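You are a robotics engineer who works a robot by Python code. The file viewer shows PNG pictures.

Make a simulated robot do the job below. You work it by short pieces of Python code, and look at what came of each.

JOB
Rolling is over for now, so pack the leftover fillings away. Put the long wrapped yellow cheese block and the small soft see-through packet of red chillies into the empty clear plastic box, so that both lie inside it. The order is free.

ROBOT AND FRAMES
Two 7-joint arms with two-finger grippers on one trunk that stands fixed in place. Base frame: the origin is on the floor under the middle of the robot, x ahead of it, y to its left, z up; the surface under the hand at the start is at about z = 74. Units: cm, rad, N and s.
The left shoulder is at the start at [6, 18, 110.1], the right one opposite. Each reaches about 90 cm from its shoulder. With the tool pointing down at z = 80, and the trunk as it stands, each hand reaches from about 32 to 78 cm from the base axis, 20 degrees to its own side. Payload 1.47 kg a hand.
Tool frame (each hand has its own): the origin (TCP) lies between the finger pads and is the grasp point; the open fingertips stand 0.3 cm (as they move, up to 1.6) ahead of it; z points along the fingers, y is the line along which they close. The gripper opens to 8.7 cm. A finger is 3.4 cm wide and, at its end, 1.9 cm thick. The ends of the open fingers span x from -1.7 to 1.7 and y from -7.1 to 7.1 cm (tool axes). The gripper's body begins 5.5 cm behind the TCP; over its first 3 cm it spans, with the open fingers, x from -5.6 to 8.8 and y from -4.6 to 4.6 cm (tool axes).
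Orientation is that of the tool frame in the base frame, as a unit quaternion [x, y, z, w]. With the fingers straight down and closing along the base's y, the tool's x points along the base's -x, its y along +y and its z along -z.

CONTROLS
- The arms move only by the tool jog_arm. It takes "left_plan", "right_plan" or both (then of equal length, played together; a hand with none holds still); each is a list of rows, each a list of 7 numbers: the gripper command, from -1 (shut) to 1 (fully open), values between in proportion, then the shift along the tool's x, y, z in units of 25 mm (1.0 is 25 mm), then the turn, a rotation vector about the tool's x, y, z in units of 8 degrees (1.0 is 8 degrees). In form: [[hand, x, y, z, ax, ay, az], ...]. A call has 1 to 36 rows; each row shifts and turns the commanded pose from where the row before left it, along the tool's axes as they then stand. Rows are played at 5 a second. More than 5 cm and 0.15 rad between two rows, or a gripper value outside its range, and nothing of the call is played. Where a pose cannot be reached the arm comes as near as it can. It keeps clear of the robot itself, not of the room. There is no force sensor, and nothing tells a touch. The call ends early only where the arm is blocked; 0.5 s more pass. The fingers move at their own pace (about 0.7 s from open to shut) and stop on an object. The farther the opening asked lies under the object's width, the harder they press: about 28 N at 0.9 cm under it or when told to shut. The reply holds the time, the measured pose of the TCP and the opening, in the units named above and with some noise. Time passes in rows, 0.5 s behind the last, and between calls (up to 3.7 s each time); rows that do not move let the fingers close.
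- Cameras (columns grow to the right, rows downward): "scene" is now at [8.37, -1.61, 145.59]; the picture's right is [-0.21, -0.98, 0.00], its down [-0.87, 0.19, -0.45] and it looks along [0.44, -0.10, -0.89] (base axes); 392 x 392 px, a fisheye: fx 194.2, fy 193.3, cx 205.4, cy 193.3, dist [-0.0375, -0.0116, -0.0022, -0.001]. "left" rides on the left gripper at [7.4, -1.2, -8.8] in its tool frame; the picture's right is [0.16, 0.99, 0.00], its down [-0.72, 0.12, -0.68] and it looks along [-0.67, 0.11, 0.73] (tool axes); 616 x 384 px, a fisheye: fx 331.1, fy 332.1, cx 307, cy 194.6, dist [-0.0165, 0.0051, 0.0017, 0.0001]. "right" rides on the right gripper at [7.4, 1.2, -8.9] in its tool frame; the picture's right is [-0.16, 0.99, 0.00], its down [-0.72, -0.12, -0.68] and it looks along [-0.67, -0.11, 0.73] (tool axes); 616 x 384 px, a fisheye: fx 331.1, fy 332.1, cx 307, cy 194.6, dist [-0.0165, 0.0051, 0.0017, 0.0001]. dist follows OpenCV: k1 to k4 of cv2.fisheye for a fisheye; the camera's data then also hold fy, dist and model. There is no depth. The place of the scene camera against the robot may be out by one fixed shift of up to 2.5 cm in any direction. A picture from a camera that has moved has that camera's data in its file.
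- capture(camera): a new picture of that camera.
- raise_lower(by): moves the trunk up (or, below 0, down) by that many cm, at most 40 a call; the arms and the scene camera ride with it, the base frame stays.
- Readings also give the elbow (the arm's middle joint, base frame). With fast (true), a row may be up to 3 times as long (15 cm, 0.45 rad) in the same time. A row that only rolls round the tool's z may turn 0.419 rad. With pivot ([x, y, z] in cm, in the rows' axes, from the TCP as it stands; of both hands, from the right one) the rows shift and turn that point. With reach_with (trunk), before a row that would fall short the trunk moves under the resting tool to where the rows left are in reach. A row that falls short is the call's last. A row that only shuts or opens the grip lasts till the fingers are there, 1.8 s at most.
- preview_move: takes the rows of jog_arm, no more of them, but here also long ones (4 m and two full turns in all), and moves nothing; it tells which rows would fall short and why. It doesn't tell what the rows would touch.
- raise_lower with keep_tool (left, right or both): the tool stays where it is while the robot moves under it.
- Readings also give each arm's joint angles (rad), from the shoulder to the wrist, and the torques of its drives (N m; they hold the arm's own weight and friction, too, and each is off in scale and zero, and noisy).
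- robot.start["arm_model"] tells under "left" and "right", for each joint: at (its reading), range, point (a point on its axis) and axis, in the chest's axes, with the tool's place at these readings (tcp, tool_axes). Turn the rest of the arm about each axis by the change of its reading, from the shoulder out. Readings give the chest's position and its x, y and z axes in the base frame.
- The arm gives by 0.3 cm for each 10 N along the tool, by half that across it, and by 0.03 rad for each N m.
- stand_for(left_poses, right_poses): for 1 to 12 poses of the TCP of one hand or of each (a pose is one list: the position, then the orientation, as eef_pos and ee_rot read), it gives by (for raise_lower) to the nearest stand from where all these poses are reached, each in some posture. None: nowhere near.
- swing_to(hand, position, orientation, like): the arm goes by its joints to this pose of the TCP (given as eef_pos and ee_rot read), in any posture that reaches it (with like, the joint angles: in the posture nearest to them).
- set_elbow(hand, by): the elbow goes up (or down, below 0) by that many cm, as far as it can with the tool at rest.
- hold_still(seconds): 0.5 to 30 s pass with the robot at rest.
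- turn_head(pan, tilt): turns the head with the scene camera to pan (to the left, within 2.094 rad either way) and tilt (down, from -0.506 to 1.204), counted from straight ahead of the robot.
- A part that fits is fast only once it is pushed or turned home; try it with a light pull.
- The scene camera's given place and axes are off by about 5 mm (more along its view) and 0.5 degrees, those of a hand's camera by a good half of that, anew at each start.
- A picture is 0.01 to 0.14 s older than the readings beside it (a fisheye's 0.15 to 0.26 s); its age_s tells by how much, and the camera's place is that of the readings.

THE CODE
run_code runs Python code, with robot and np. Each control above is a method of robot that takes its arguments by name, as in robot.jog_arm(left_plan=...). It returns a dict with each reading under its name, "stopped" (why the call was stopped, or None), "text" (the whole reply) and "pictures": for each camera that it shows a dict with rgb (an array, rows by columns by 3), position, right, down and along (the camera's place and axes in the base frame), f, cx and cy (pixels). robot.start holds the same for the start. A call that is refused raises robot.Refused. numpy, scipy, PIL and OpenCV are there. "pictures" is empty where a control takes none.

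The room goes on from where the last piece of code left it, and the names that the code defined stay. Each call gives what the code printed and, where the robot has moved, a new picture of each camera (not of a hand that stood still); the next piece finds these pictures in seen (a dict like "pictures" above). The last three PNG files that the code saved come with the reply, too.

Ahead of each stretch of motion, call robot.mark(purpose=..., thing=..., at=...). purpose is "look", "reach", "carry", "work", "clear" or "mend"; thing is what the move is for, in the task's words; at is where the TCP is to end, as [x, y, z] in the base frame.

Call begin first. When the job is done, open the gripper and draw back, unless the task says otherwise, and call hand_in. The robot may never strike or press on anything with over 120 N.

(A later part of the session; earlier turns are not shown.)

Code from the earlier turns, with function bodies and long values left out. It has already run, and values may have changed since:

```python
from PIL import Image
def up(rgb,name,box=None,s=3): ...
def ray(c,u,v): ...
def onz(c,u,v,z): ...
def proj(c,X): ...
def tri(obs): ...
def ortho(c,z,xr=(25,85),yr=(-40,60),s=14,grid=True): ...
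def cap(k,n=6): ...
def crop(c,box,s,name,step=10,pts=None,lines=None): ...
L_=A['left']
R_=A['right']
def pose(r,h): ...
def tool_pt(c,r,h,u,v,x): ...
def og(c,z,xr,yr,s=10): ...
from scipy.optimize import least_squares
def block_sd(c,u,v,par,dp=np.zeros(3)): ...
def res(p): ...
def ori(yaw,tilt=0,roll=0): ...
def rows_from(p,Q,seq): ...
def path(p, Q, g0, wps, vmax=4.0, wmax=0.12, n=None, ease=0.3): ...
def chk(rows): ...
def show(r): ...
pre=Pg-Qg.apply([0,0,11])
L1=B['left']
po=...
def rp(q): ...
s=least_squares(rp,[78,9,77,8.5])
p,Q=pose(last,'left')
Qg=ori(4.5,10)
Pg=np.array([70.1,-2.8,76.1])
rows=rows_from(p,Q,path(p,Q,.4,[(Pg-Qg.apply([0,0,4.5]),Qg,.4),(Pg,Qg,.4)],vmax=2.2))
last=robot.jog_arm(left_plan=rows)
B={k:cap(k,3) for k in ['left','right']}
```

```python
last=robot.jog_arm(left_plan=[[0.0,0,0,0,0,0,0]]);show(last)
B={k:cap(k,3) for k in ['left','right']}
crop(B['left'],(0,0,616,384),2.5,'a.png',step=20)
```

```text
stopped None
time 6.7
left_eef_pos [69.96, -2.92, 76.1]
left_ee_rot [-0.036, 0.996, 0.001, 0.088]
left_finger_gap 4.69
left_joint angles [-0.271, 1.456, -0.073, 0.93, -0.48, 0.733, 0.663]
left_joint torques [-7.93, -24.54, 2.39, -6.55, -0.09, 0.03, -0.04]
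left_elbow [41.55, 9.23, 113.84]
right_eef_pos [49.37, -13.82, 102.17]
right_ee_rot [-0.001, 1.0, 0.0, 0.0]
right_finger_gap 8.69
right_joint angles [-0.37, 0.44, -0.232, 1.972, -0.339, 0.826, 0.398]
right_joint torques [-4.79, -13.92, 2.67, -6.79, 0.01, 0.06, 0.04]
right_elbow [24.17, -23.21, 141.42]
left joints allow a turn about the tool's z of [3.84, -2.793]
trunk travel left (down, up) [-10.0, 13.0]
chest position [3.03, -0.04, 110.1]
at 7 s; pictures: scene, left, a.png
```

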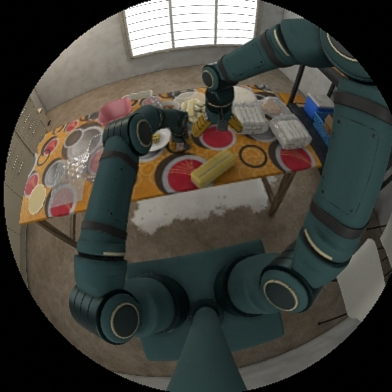

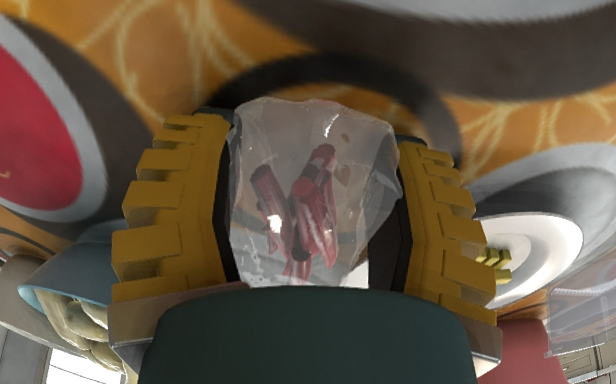

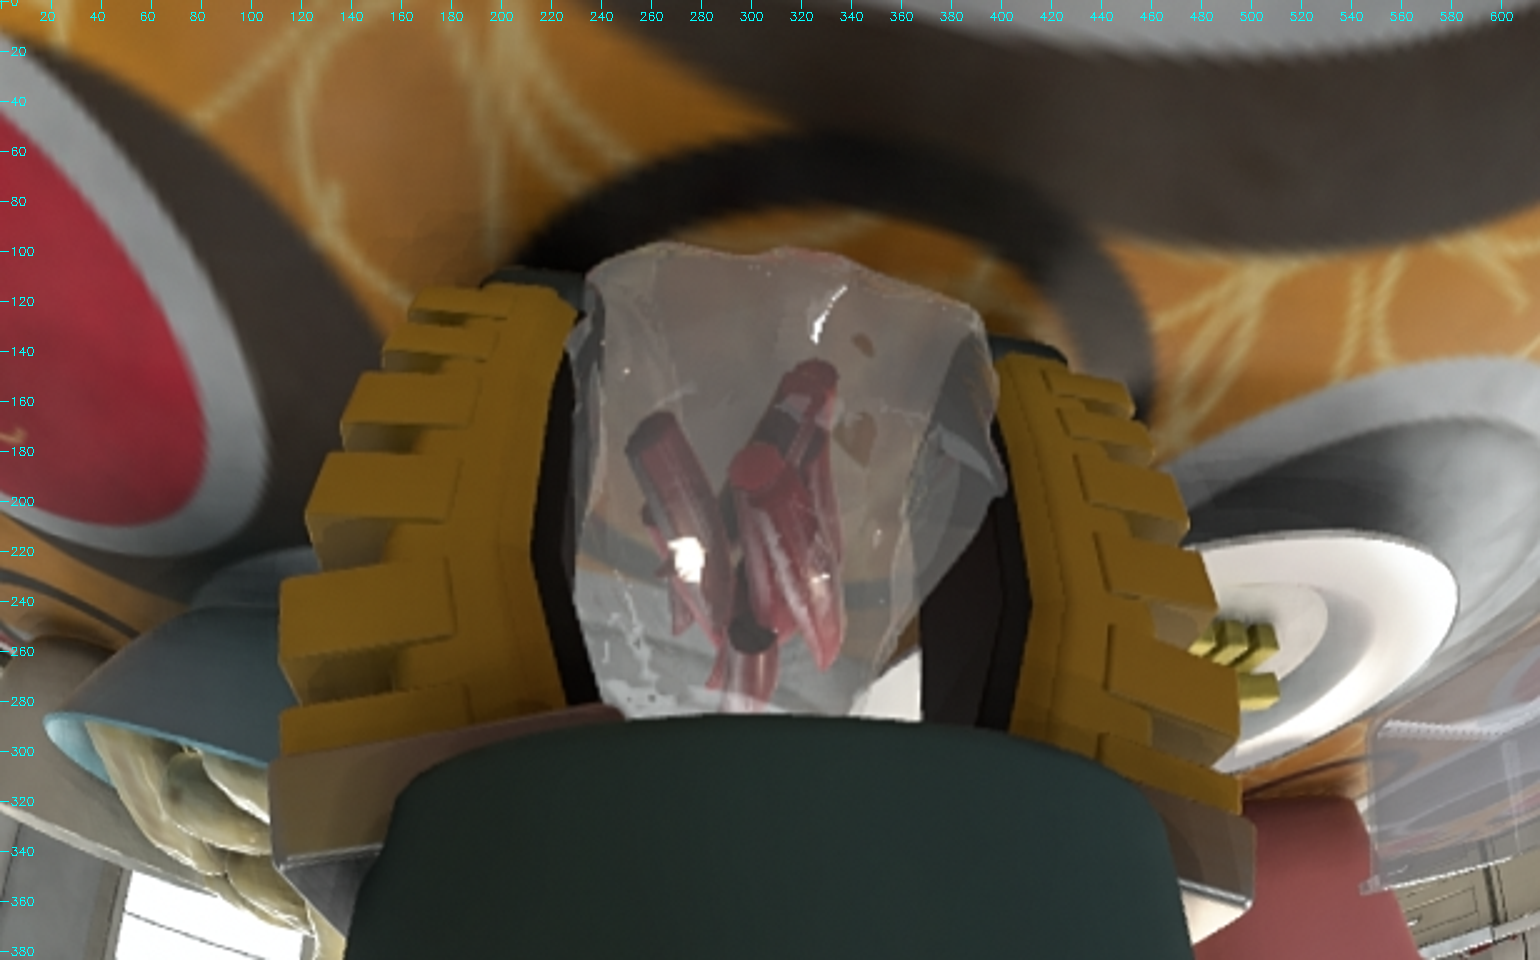

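```python
p,Q=pose(last,'left')
G=-0.2
tgt=np.array([69.6,-2.4,85.5])
rows=[[G,0,0,0,0,0,0]]+rows_from(p,Q,path(p,Q,G,[(p+[-.2,-.1,4],Q,G),(tgt,Q,G)],vmax=2.4));chk(rows)
robot.mark(purpose='carry',thing='packet of red chillies',at=[float(x) for x in tgt])
last=robot.jog_arm(left_plan=rows);show(last)
B={k:cap(k,3) for k in ['left','right','scene']}
crop(B['left'],(0,0,616,384),2.5,'a.png',step=20)
crop(B['right'],(330,100,500,300),5,'b.png',step=20)
crop(B['scene'],(130,90,230,180),10,'c.png',step=20)
```

```text
7 rows, max step 1.9546740300082068 max turn 0.0
stopped None
time 9.0
left_eef_pos [69.74, -2.4, 85.53]
left_ee_rot [-0.036, 0.995, 0.0, 0.088]
left_finger_gap 3.9
left_joint angles [-0.298, 1.25, -0.038, 1.072, -0.496, 0.81, 0.674]
left_joint torques [-7.8, -24.72, 3.19, -7.17, -0.03, 0.0, -0.07]
left_elbow [40.31, 10.89, 121.15]
right_eef_pos [49.38, -13.82, 102.17]
right_ee_rot [-0.001, 1.0, 0.0, 0.0]
right_finger_gap 8.69
right_joint angles [-0.37, 0.44, -0.232, 1.972, -0.339, 0.826, 0.398]
right_joint torques [-4.73, -14.38, 2.47, -6.6, 0.03, 0.06, 0.04]
right_elbow [24.17, -23.21, 141.42]
left joints allow a turn about the tool's z of [3.84, -2.967]
trunk travel left (down, up) [-10.0, 13.0]
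chest position [3.03, -0.04, 110.1]
at 9 s; pictures: scene, left, a.png, b.png, c.png
```

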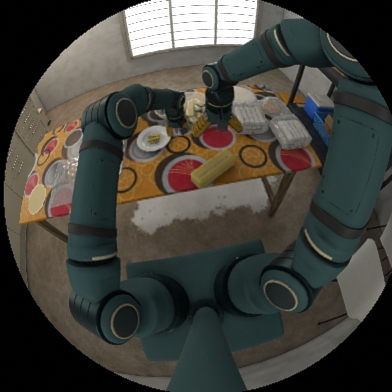

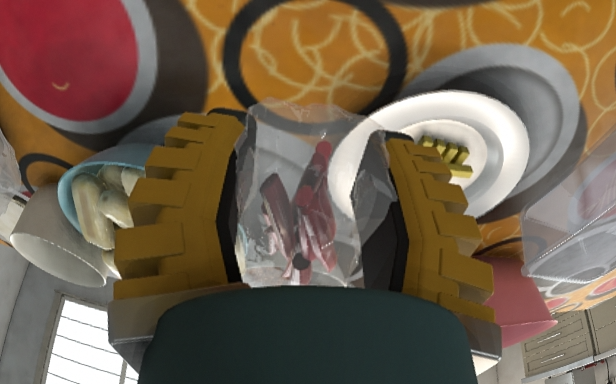

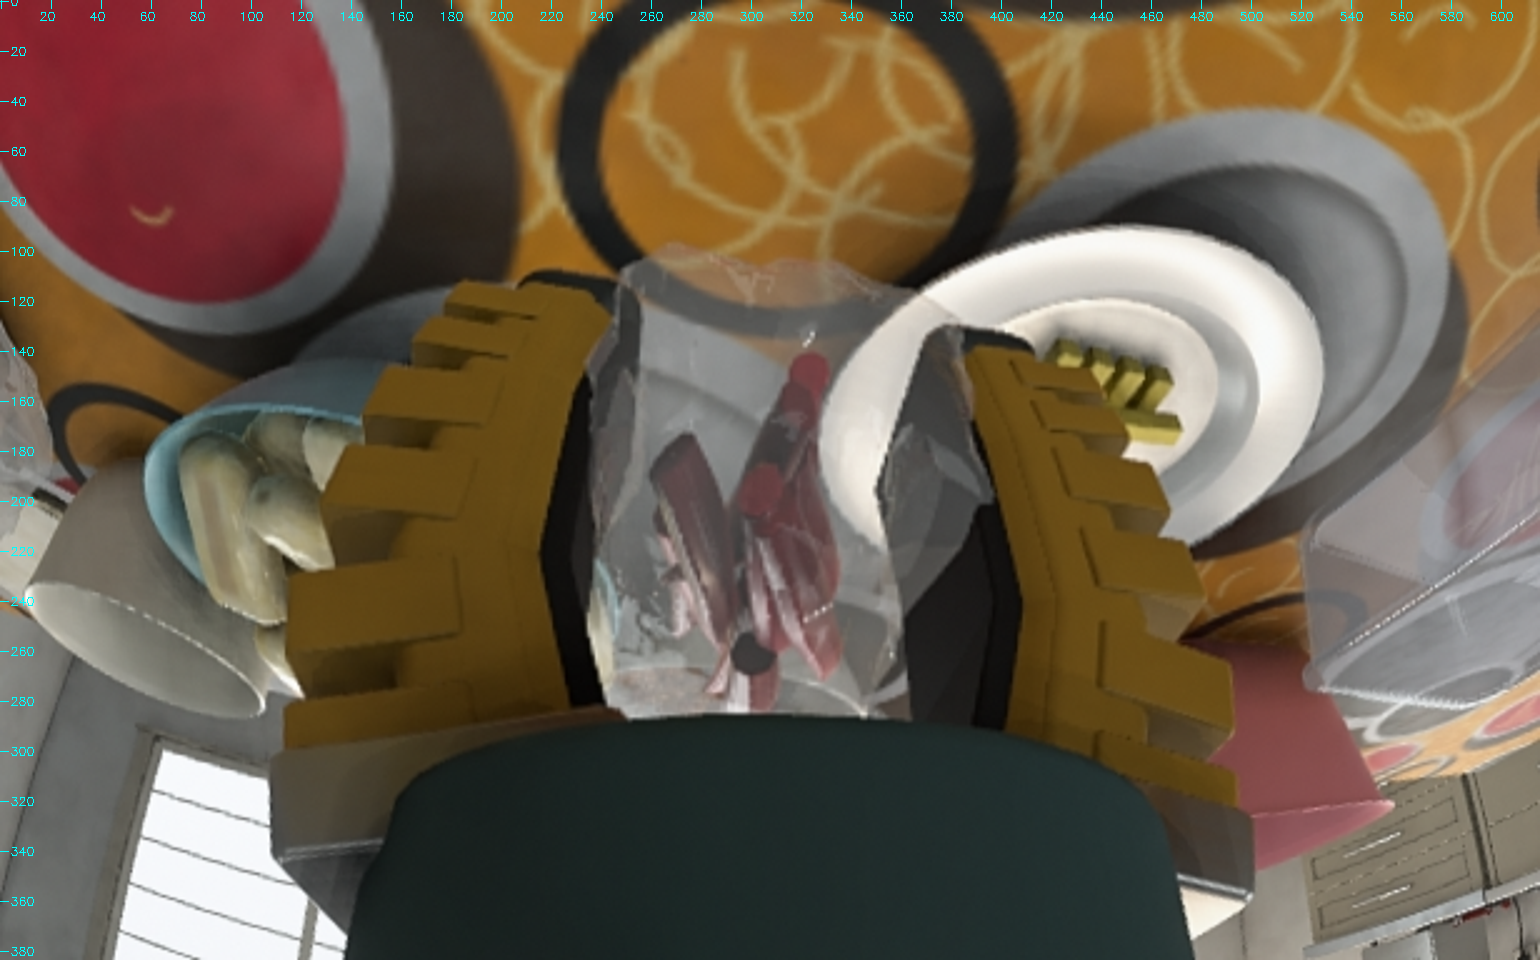

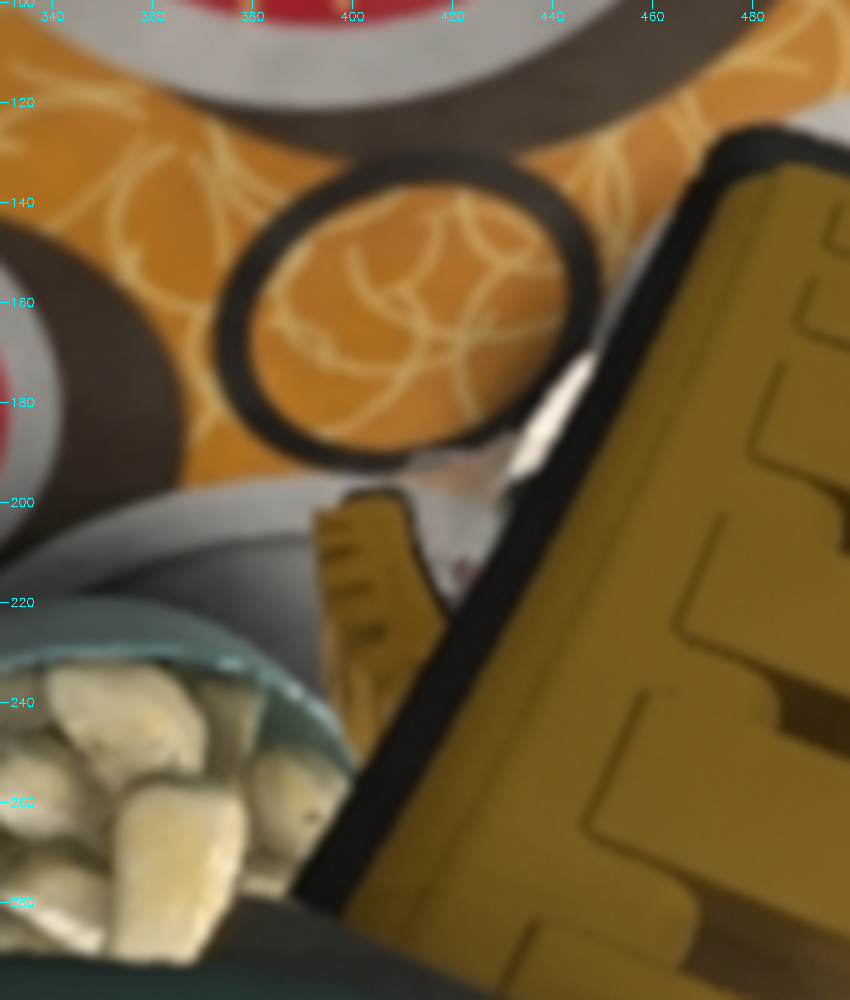

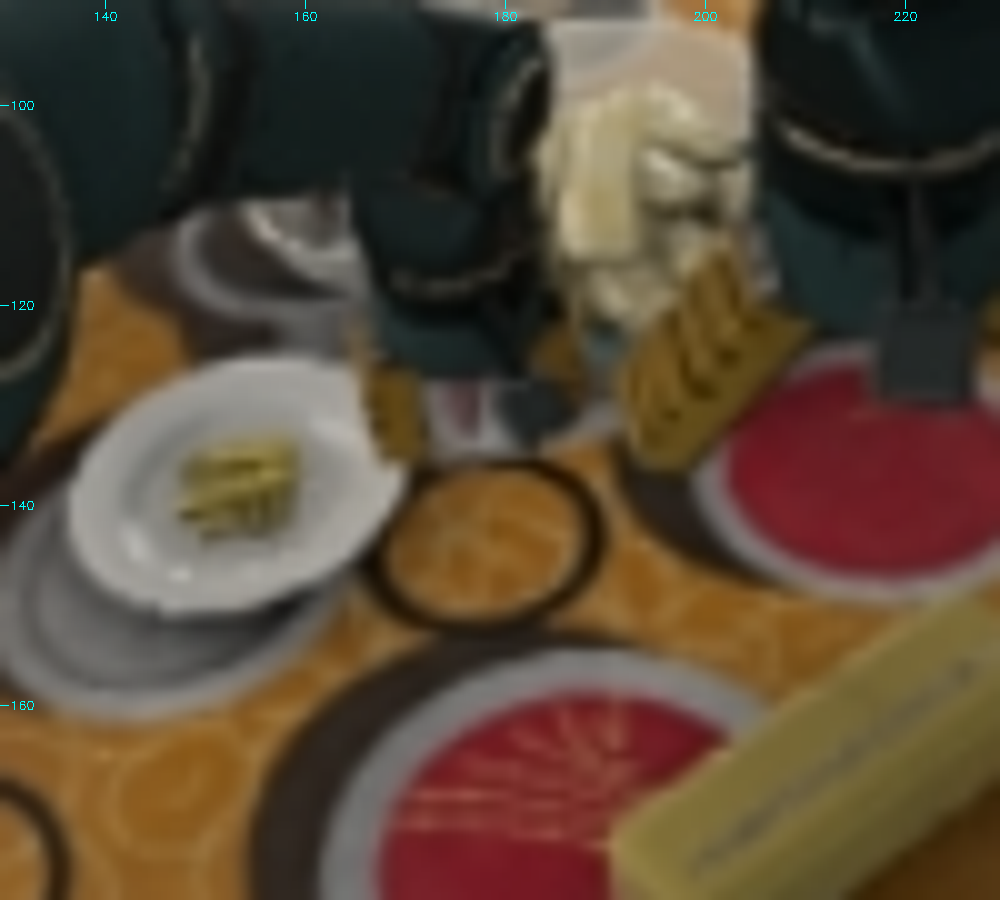

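```python
L2=B['left']
print('gap3.9')
for uv in [(255,120),(207,110),(177,115),(145,160),(114,232),(374,135),(412,138),(440,155),(480,238),(494,275)]:
    print(uv,tool_pt(L2,last,'left',*uv,1.7))
print('gap 6.23 settled')
for uv in [(211,115),(161,115),(135,122),(412,145),(451,148),(475,165)]:
    print(uv,tool_pt(L2,last,'left',*uv,1.7))
BY=-5.8; BC=np.array([71.6,34.0]); ba=np.array([np.cos(np.radians(BY)),np.sin(np.radians(BY))]); bb=np.array([-ba[1],ba[0]])
def bx(a,b,z): return np.r_[BC+a*ba+b*bb,z]
def rect(l,w,z,r=1.8):
    pts=[]
    for sa,sb,a0 in [(1,1,0),(-1,1,90),(-1,-1,180),(1,-1,270)]:
        for t in np.radians(np.linspace(a0,a0+90,4)): pts.append(bx(sa*(l/2-r)+r*np.cos(t),sb*(w/2-r)+r*np.sin(t),z))
    return pts+[pts[0]]
BL=[rect(23.9,17.3,74.4),rect(26.6,20.4,81.4,2.5)]
p,Q=pose(last,'left')
Qp=ori(BY,10); Pp=bx(1.3,3.0,76.3); over=Pp+[-.2,0,11]
rows=rows_from(p,Q,path(p,Q,G,[(np.array([69.9,8,88.3]),ori(2,10),G),(np.array([71.8,26,88.8]),ori(-3.5,10),G),(over,Qp,G)],vmax=3.6));chk(rows)
print(robot.preview_move(left_plan=rows)['text'],over)
robot.mark(purpose='carry',thing='packet of red chillies',at=[float(x) for x in over])
last=robot.jog_arm(left_plan=rows);show(last)
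B={k:cap(k,3) for k in ['left','right','scene']}
crop(B['left'],(0,0,616,384),2.5,'a.png',step=20,lines=BL)
crop(B['left'],(0,0,616,384),2.5,'b.png',step=20)
crop(L_,(190,50,390,250),5,'c.png',lines=BL);
```

```text
gap3.9
(255, 120) [ 1.7  -1.89  0.47]
(207, 110) [ 1.7  -3.6   0.81]
(177, 115) [ 1.7  -4.52  0.31]
(145, 160) [ 1.7  -4.67 -2.18]
(114, 232) [ 1.7  -4.5  -4.75]
(374, 135) [1.7  2.14 0.58]
(412, 138) [1.7  3.65 0.84]
(440, 155) [1.7  4.55 0.04]
(480, 238) [ 1.7   4.63 -3.73]
(494, 275) [ 1.7   4.61 -4.96]
gap 6.23 settled
(211, 115) [ 1.7  -3.38  0.5 ]
(161, 115) [ 1.7  -5.08  0.23]
(135, 122) [ 1.7  -5.82 -0.32]
(412, 145) [1.7  3.52 0.36]
(451, 148) [1.7  5.26 0.67]
(475, 165) [ 1.7   6.   -0.17]
15 rows, max step 3.4185830251262352 max turn 0.017990410608707822
every row is in reach [73.   36.85 87.3 ]
stopped None
time 12.7
left_eef_pos [72.97, 36.84, 87.34]
left_ee_rot [0.05, 0.995, -0.003, 0.087]
left_finger_gap 3.9
left_joint angles [0.337, 1.103, 0.099, 0.881, -0.44, 0.93, -0.211]
left_joint torques [-7.78, -25.26, 3.94, -7.25, -0.01, -0.04, -0.03]
left_elbow [38.37, 32.86, 118.74]
right_eef_pos [49.38, -13.81, 102.17]
right_ee_rot [-0.001, 1.0, 0.0, 0.0]
right_finger_gap 8.69
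right_joint angles [-0.37, 0.44, -0.232, 1.972, -0.339, 0.826, 0.398]
right_joint torques [-4.76, -13.9, 2.71, -6.58, -0.04, 0.02, 0.02]
right_elbow [24.17, -23.21, 141.42]
left joints allow a turn about the tool's z of [2.967, -3.665]
trunk travel left (down, up) [-10.0, 13.0]
chest position [3.03, -0.03, 110.1]
at 13 s; pictures: scene, left, a.png, b.png, c.png
```

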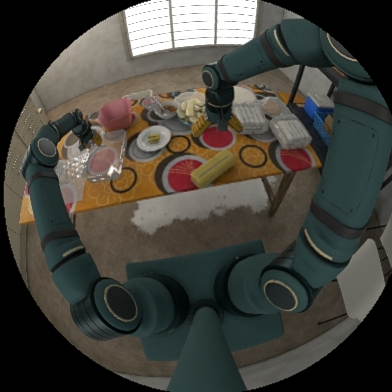

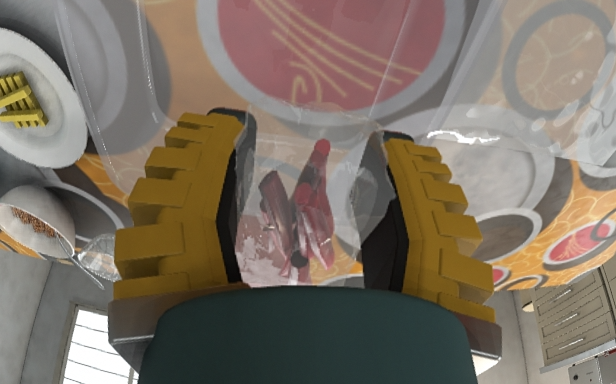

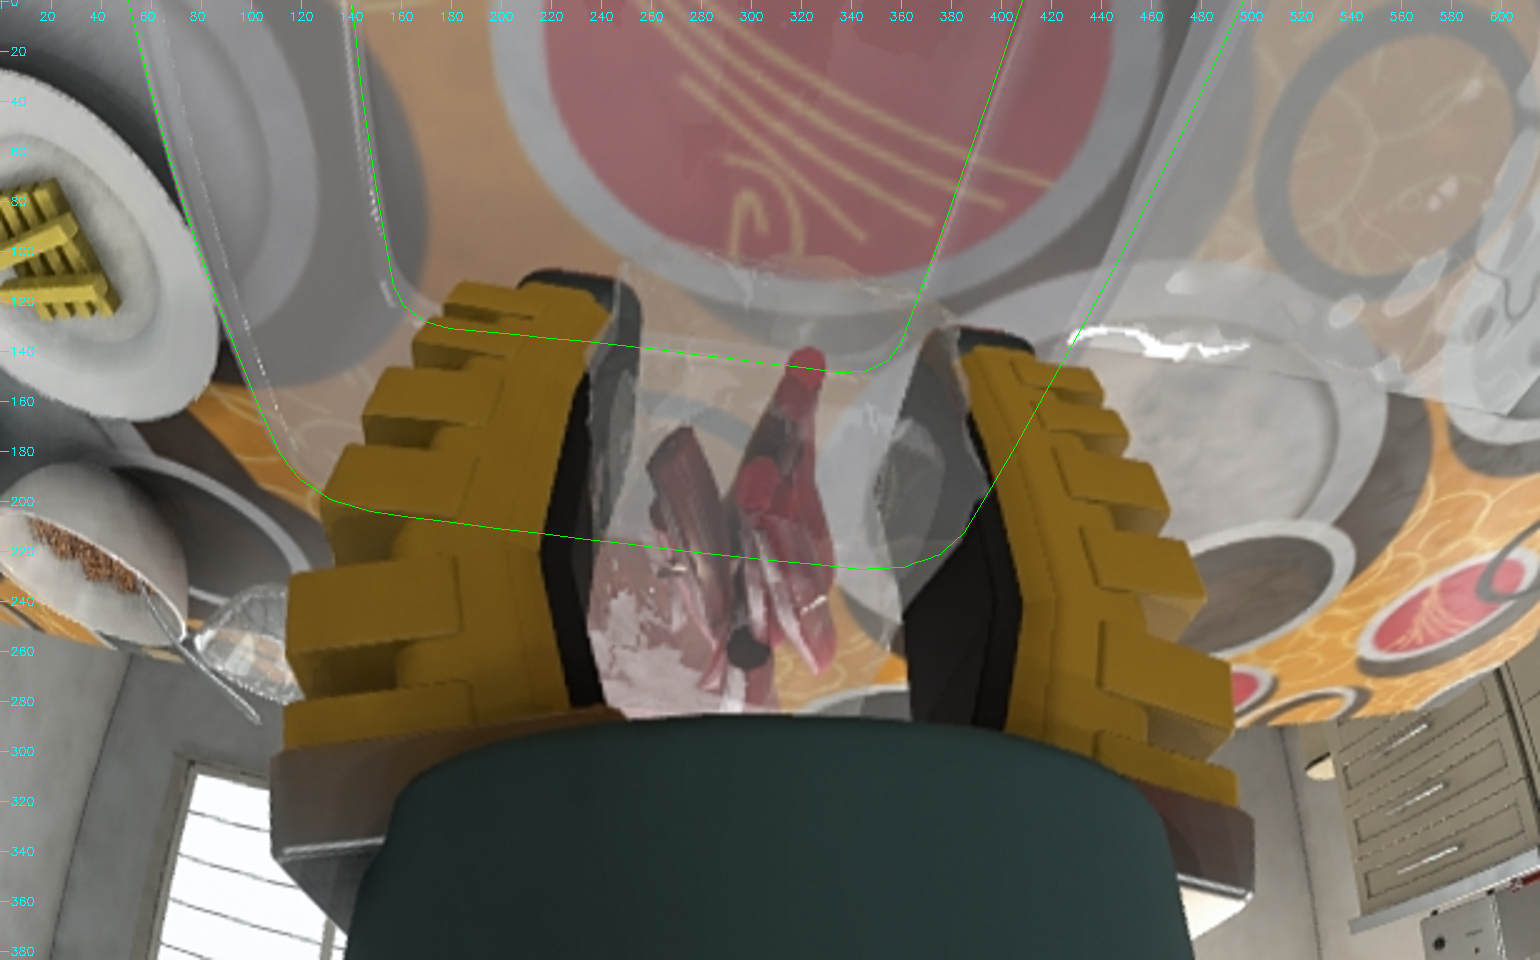

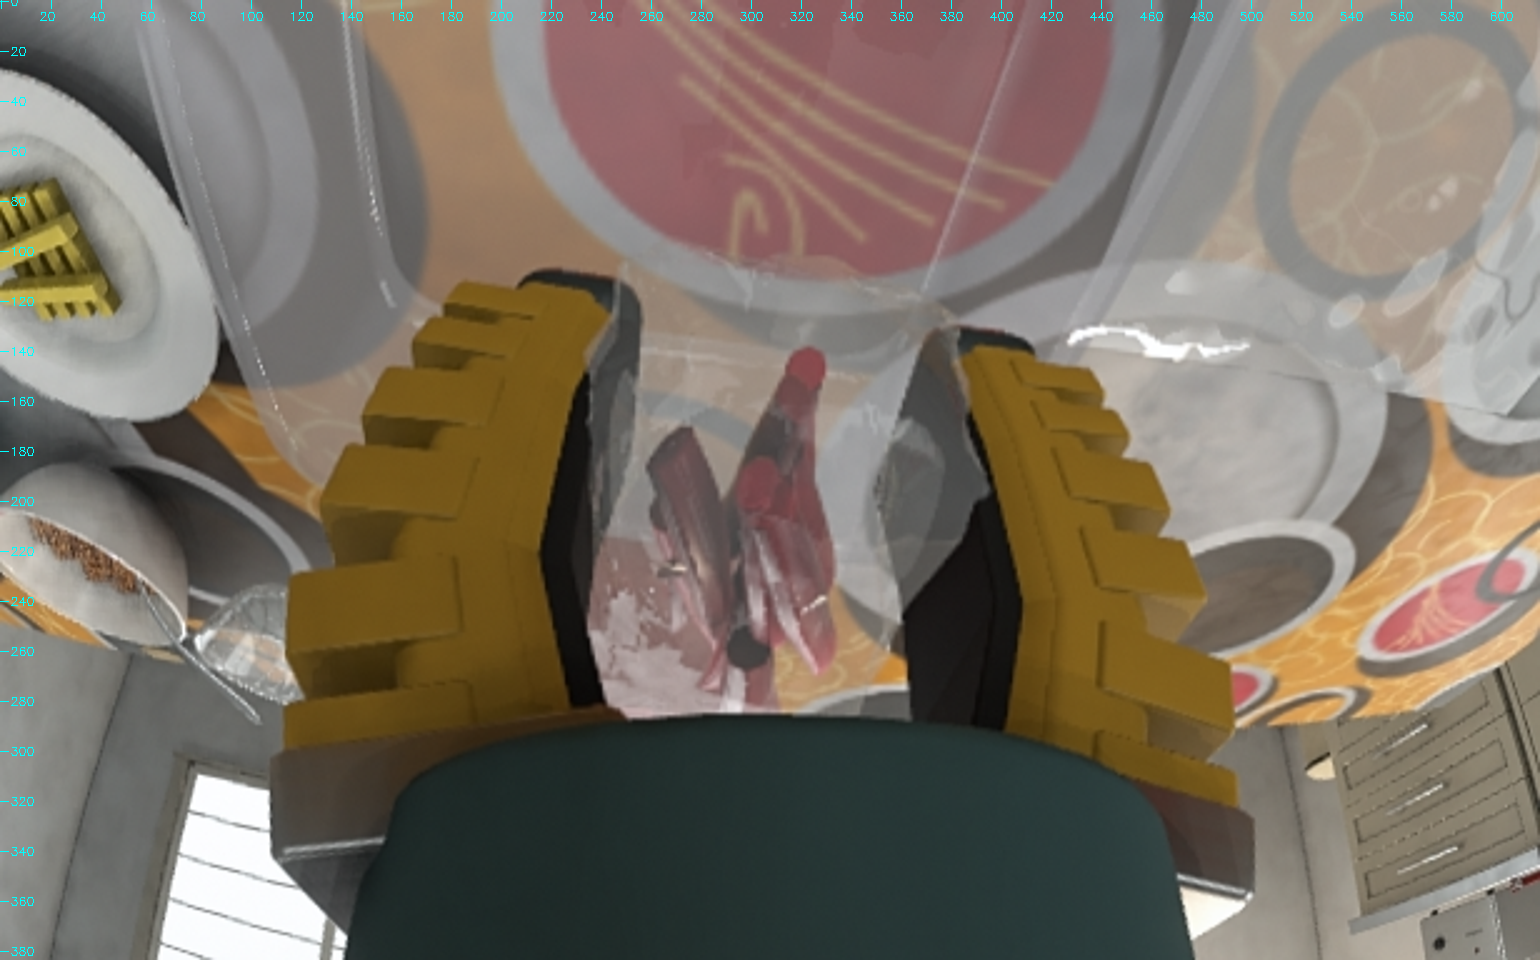

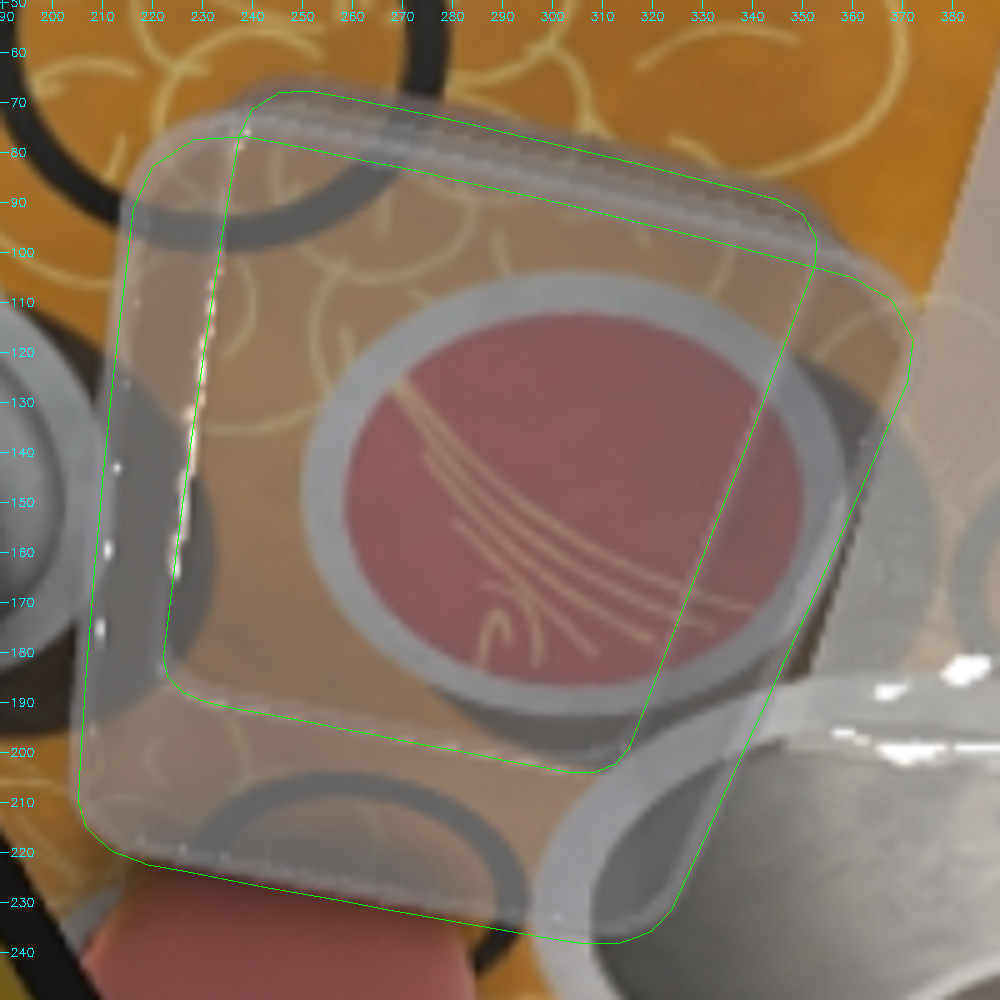

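```python
L3=B['left']
def tob(P): return np.array([(P[:2]-BC)@ba,(P[:2]-BC)@bb,P[2]])
for z in [80.4,80.9,81.4]:
    print('z',z)
    print(' start outer',[tob(onz(L_,*uv,z))[:2] for uv in [(213.5,92),(204,195),(374,120),(327,224),(238,72),(270,229)]])
    print(' now outer  ',[tob(onz(L3,*uv,z))[:2] for uv in [(54,12),(100,160),(502,0),(434,135),(300,217)]])
    print(' now inner  ',[tob(onz(L3,*uv,z))[:2] for uv in [(70,35),(97,135),(477,0),(448,65)]])
    print(' right      ',[tob(onz(R_,*uv,z))[:2] for uv in [(605,106),(574,175),(551,215)]])
print('floor',[tob(onz(L3,*uv,74.45))[:2] for uv in [(138,10),(151,90),(410,0),(370,115),(270,141)]])
crop(L3,(330,0,530,160),6,'a.png');crop(L3,(30,0,230,200),5,'b.png');
```

```text
z 80.4
 start outer [array([-10.08, -10.71]), array([  8.51, -10.7 ]), array([-11.27,  10.63]), array([ 9.87, 10.56]), array([-13.48,  -7.98]), array([13.7 ,  1.32])]
 now outer   [array([ -2.07, -11.07]), array([  9.78, -11.3 ]), array([-5.35, 11.09]), array([ 3.79, 11.1 ]), array([14.06,  4.38])]
 now inner   [array([ -0.54, -10.31]), array([  7.16, -10.64]), array([-4.84,  9.85]), array([-0.99,  9.85])]
 right       [array([-10.5 ,  -9.14]), array([ 1.92, -9.37]), array([10.76, -9.82])]
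z 80.9
 start outer [array([-10.34, -10.62]), array([  8. , -10.6]), array([-11.51,  10.44]), array([ 9.34, 10.37]), array([-13.7 ,  -7.92]), array([13.13,  1.25])]
 now outer   [array([ -2.26, -10.62]), array([  9.18, -10.84]), array([-5.43, 10.78]), array([ 3.39, 10.78]), array([13.3 ,  4.29])]
 now inner   [array([-0.79, -9.88]), array([  6.64, -10.2 ]), array([-4.94,  9.58]), array([-1.22,  9.57])]
 right       [array([-10.74,  -9.8 ]), array([  1.49, -10.02]), array([ 10.18, -10.47])]
z 81.4
 start outer [array([-10.61, -10.52]), array([  7.5 , -10.51]), array([-11.76,  10.25]), array([ 8.82, 10.19]), array([-13.91,  -7.86]), array([12.55,  1.19])]
 now outer   [array([ -2.45, -10.17]), array([  8.57, -10.38]), array([-5.51, 10.46]), array([ 2.99, 10.46]), array([12.55,  4.21])]
 now inner   [array([-1.04, -9.46]), array([ 6.13, -9.77]), array([-5.04,  9.3 ]), array([-1.45,  9.3 ])]
 right       [array([-10.97, -10.45]), array([  1.05, -10.68]), array([  9.6 , -11.11])]
floor [array([ 0.69, -8.86]), array([ 7.66, -8.75]), array([-2.14,  8.77]), array([7.72, 8.81]), array([12.01,  1.28])]
at 13 s; pictures: a.png, b.png
```

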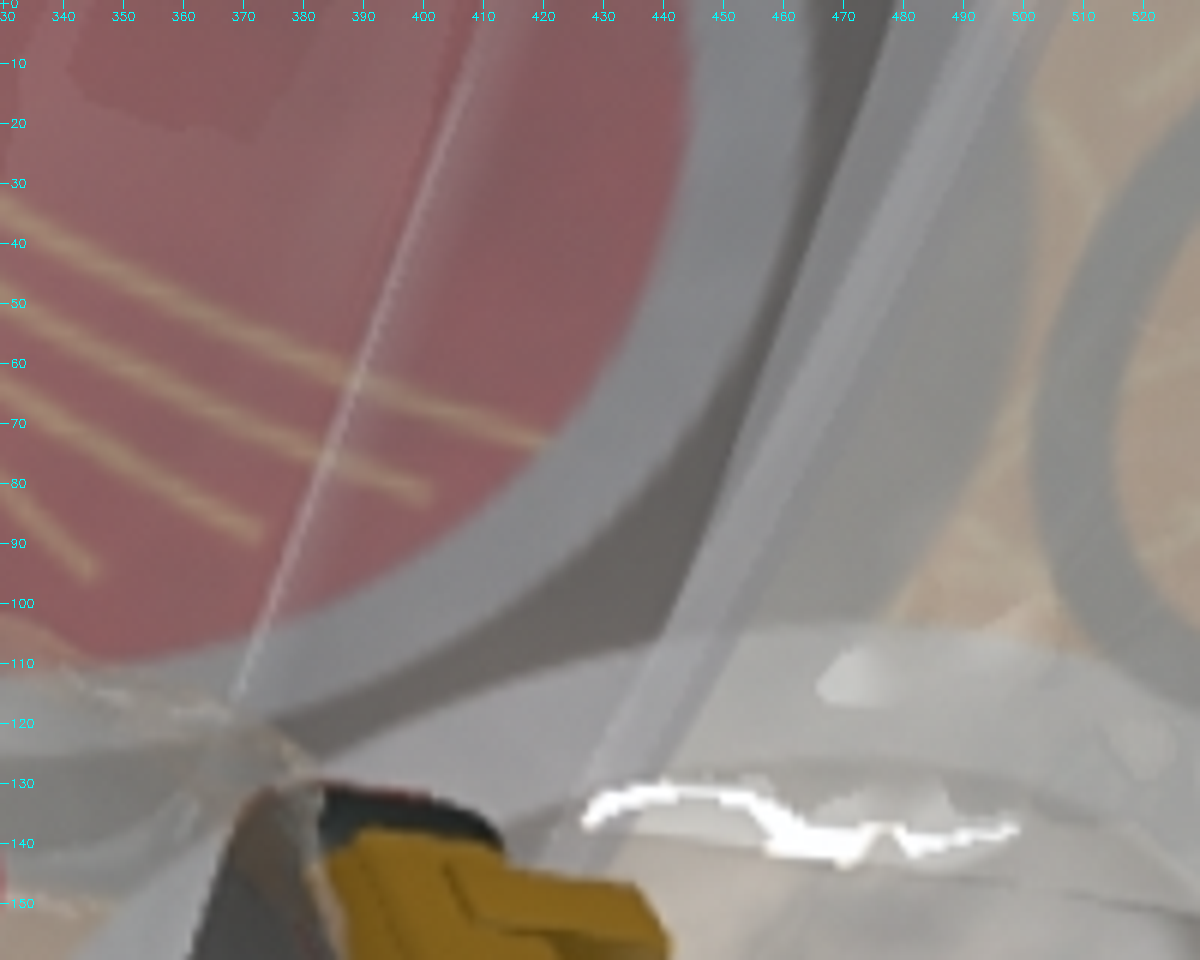

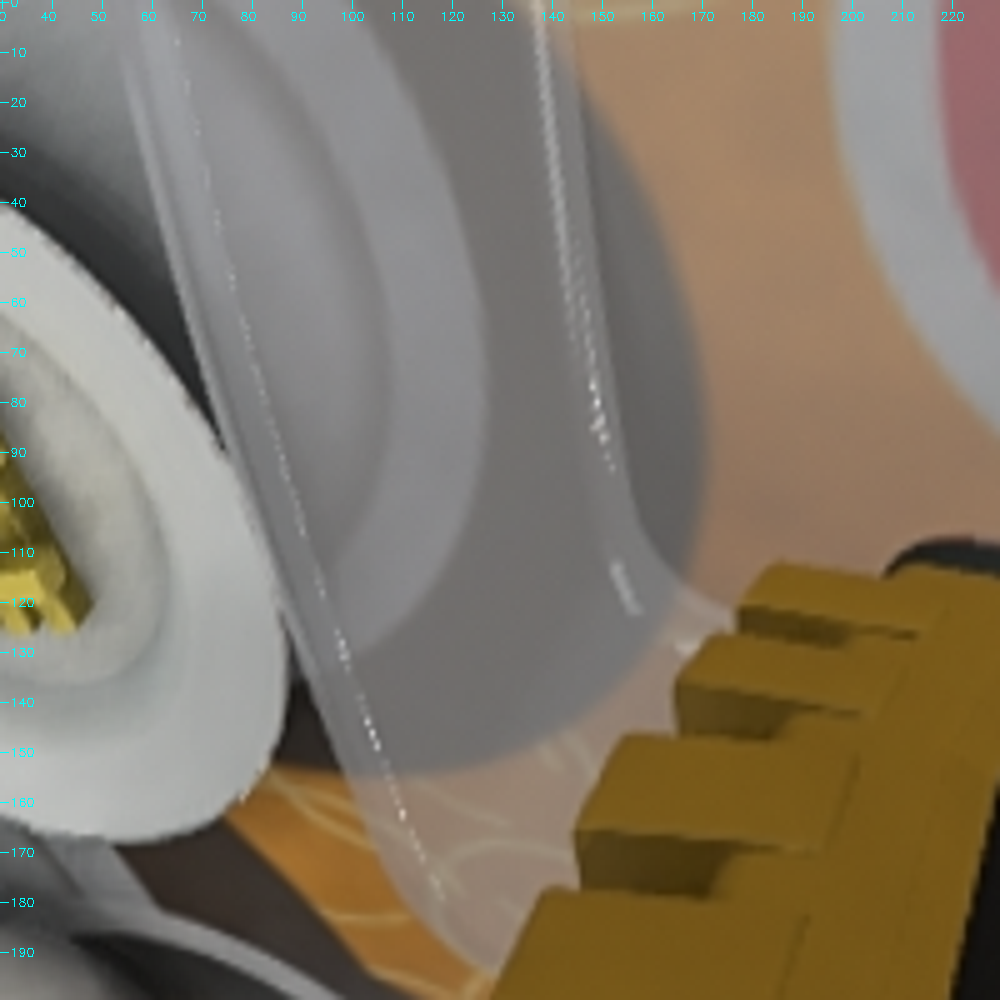

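```python
p,Q=pose(last,'left')
Pp=bx(1.3,3.0,76.35)
rows=rows_from(p,Q,path(p,Q,G,[(Pp,Qp,G)],vmax=2.0));chk(rows)
print(robot.preview_move(left_plan=rows)['text'])
robot.mark(purpose='carry',thing='packet of red chillies',at=[float(x) for x in Pp])
last=robot.jog_arm(left_plan=rows);show(last)
print(tob(pose(last,'left')[0]))
BL=[rect(24,17.4,74.45),rect(26.8,21,81.2,2.5)]
B={k:cap(k,3) for k in ['left','right','scene']}
crop(B['left'],(0,0,616,384),2.5,'a.png',step=20,lines=BL)
crop(B['right'],(500,60,616,250),5,'b.png');
```

```text
8 rows, max step 1.7540971416487712 max turn 0.0004682562805311017
every row is in reach
stopped None
time 14.9
left_eef_pos [73.33, 37.06, 76.62]
left_ee_rot [0.051, 0.995, -0.005, 0.088]
left_finger_gap 3.97
left_joint angles [0.379, 1.339, 0.089, 0.696, -0.436, 0.859, -0.257]
left_joint torques [-7.43, -24.1, 2.84, -6.0, -0.02, -0.04, -0.08]
left_elbow [39.95, 31.97, 109.94]
right_eef_pos [49.35, -13.84, 102.18]
right_ee_rot [-0.001, 1.0, 0.0, 0.0]
right_finger_gap 8.69
right_joint angles [-0.37, 0.44, -0.232, 1.972, -0.339, 0.826, 0.398]
right_joint torques [-4.73, -13.63, 2.86, -6.74, -0.01, 0.1, 0.05]
right_elbow [24.17, -23.21, 141.42]
left joints allow a turn about the tool's z of [2.967, -3.491]
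trunk travel left (down, up) [-10.0, 13.0]
chest position [3.0, -0.06, 110.1]
[ 1.41  3.22 76.62]
at 15 s; pictures: scene, left, a.png, b.png
```

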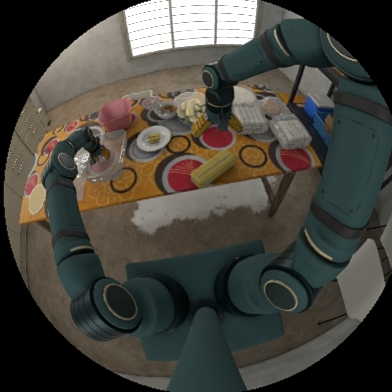

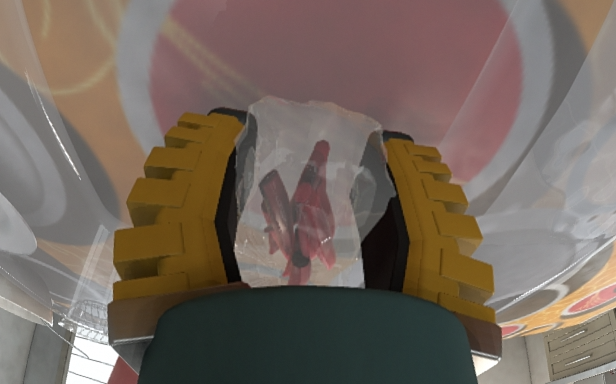

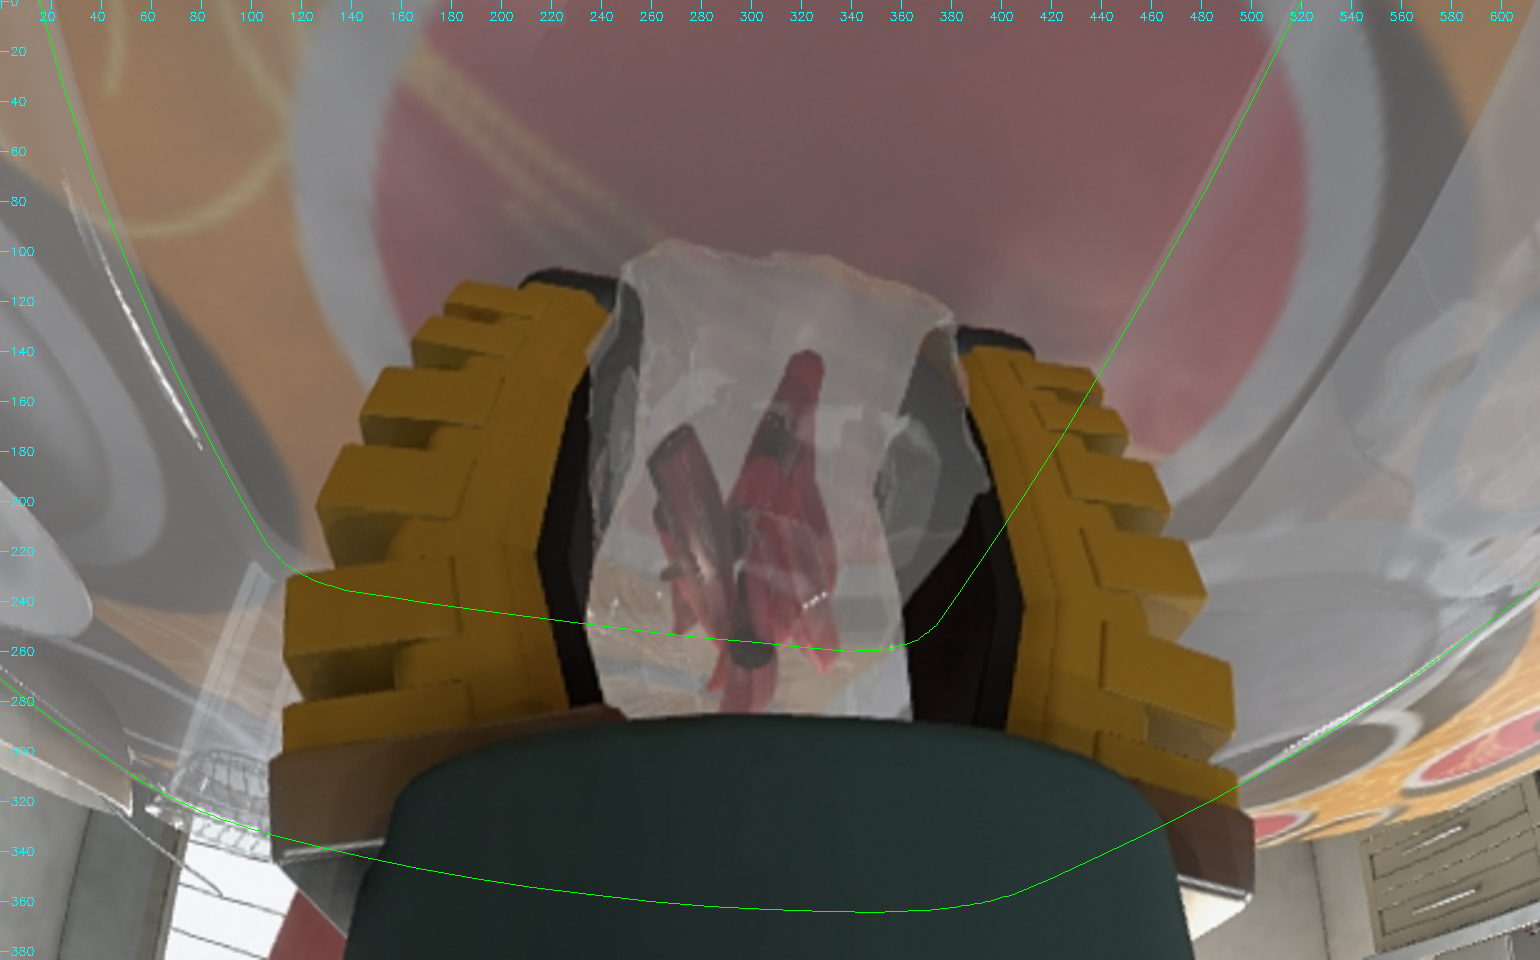

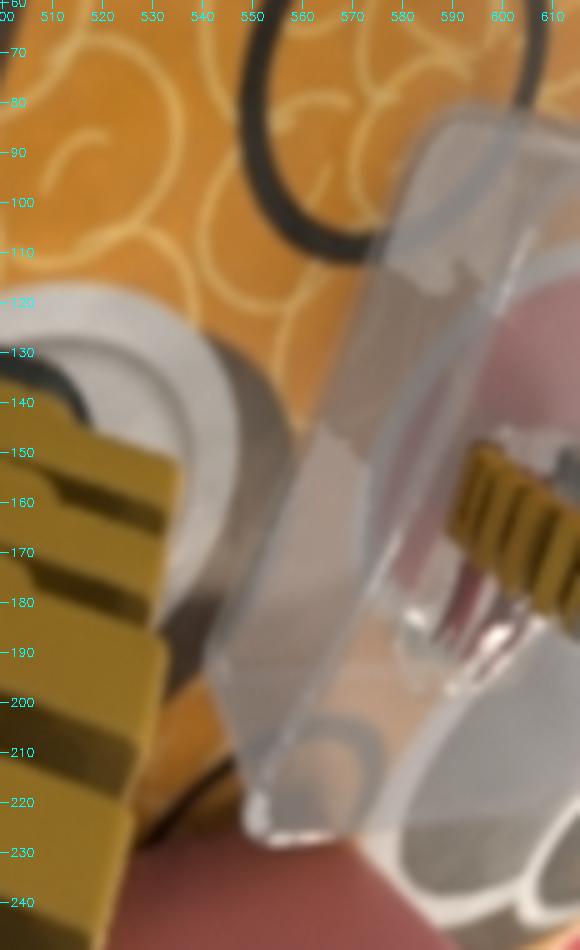

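```python
p,Q=pose(last,'left')
up1=bx(-1.0,1.5,87.5)
robot.mark(purpose='clear',thing='packet of red chillies',at=[float(x) for x in up1])
last=robot.jog_arm(left_plan=[[.34,0,0,0,0,0,0]]);print(last['left_finger_gap'],tob(pose(last,'left')[0]))
c=cap('left',2);crop(c,(0,0,616,384),2.0,'b.png',step=20,lines=BL);
```

```text
5.99 [ 1.4   3.27 76.38]
at 15 s; pictures: scene, left, b.png
```

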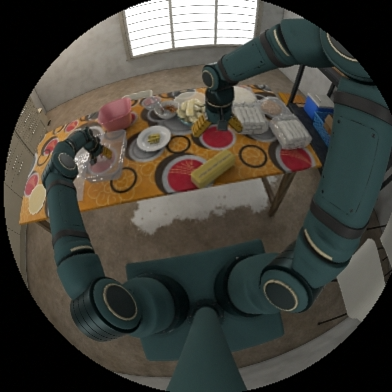

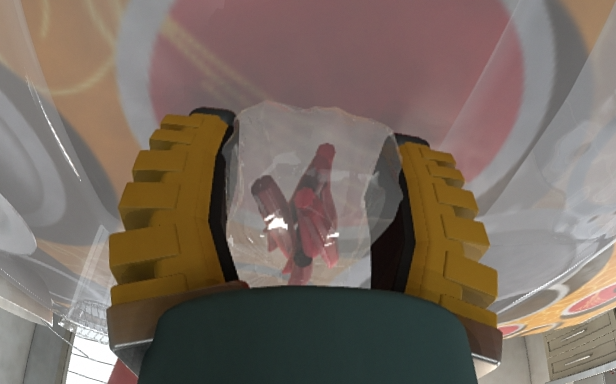

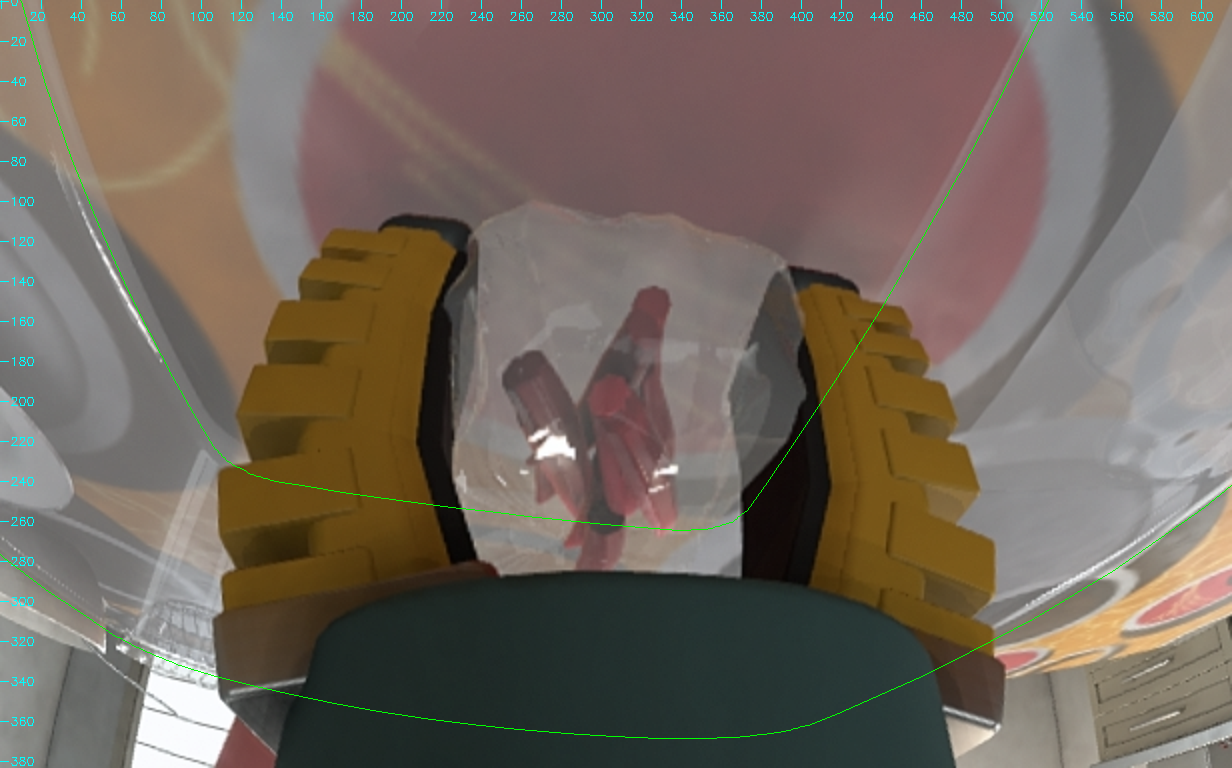

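```python
r=robot.capture(camera='left');print(r['time'],r['left_finger_gap'],r['pictures']['left']['age_s'])
c=cap('left',3);crop(c,(100,40,520,300),3.5,'b.png',step=20,lines=BL);
for uv in [(238,120),(190,112),(160,117),(388,137),(428,142),(453,160)]:
    print(uv,tool_pt(c,r,'left',*uv,1.7))
```

```text
Traceback (most recent call last):
  File "code18", line 2, in <module>
    r=robot.capture(camera='left');print(r['time'],r['left_finger_gap'],r['pictures']['left']['age_s'])
                                         ~^^^^^^^^
KeyError: 'time'
at 15 s; pictures: none, as the robot has not moved
```

```python
r=robot.capture(camera='left');print(r.keys(),r['text'],r['pictures']['left']['age_s'])
c=cap('left',3);crop(c,(100,40,520,300),3.5,'b.png',step=20,lines=BL);
for uv in [(238,120),(190,112),(160,117),(388,137),(428,142),(453,160)]:
    print(uv,tool_pt(c,last,'left',*uv,1.7))
show(last)
```

```text
dict_keys(['stopped', 'text', 'taken', 'pictures']) taken 0.233
(238, 120) [ 1.7  -2.71  0.61]
(190, 112) [ 1.7  -4.47  0.84]
(160, 117) [ 1.7  -5.42  0.36]
(388, 137) [1.7  2.56 0.85]
(428, 142) [1.7  4.24 1.01]
(453, 160) [1.7  5.   0.08]
stopped None
time 15.5
left_eef_pos [73.32, 37.11, 76.38]
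left_ee_rot [0.051, 0.995, -0.005, 0.088]
left_finger_gap 5.99
left_joint angles [0.377, 1.34, 0.089, 0.7, -0.436, 0.853, -0.255]
left_joint torques [-8.64, -25.86, 2.94, -7.0, 0.0, -0.04, -0.01]
left_elbow [39.95, 31.97, 109.94]
right_eef_pos [49.39, -13.82, 102.16]
right_ee_rot [-0.001, 1.0, 0.0, 0.0]
right_finger_gap 8.69
right_joint angles [-0.37, 0.44, -0.232, 1.972, -0.339, 0.826, 0.398]
right_joint torques [-4.68, -14.43, 2.39, -6.42, -0.02, 0.15, 0.09]
right_elbow [24.17, -23.21, 141.42]
left joints allow a turn about the tool's z of [2.967, -3.491]
trunk travel left (down, up) [-10.0, 13.0]
chest position [3.05, -0.03, 110.09]
at 15 s; pictures: b.png
```

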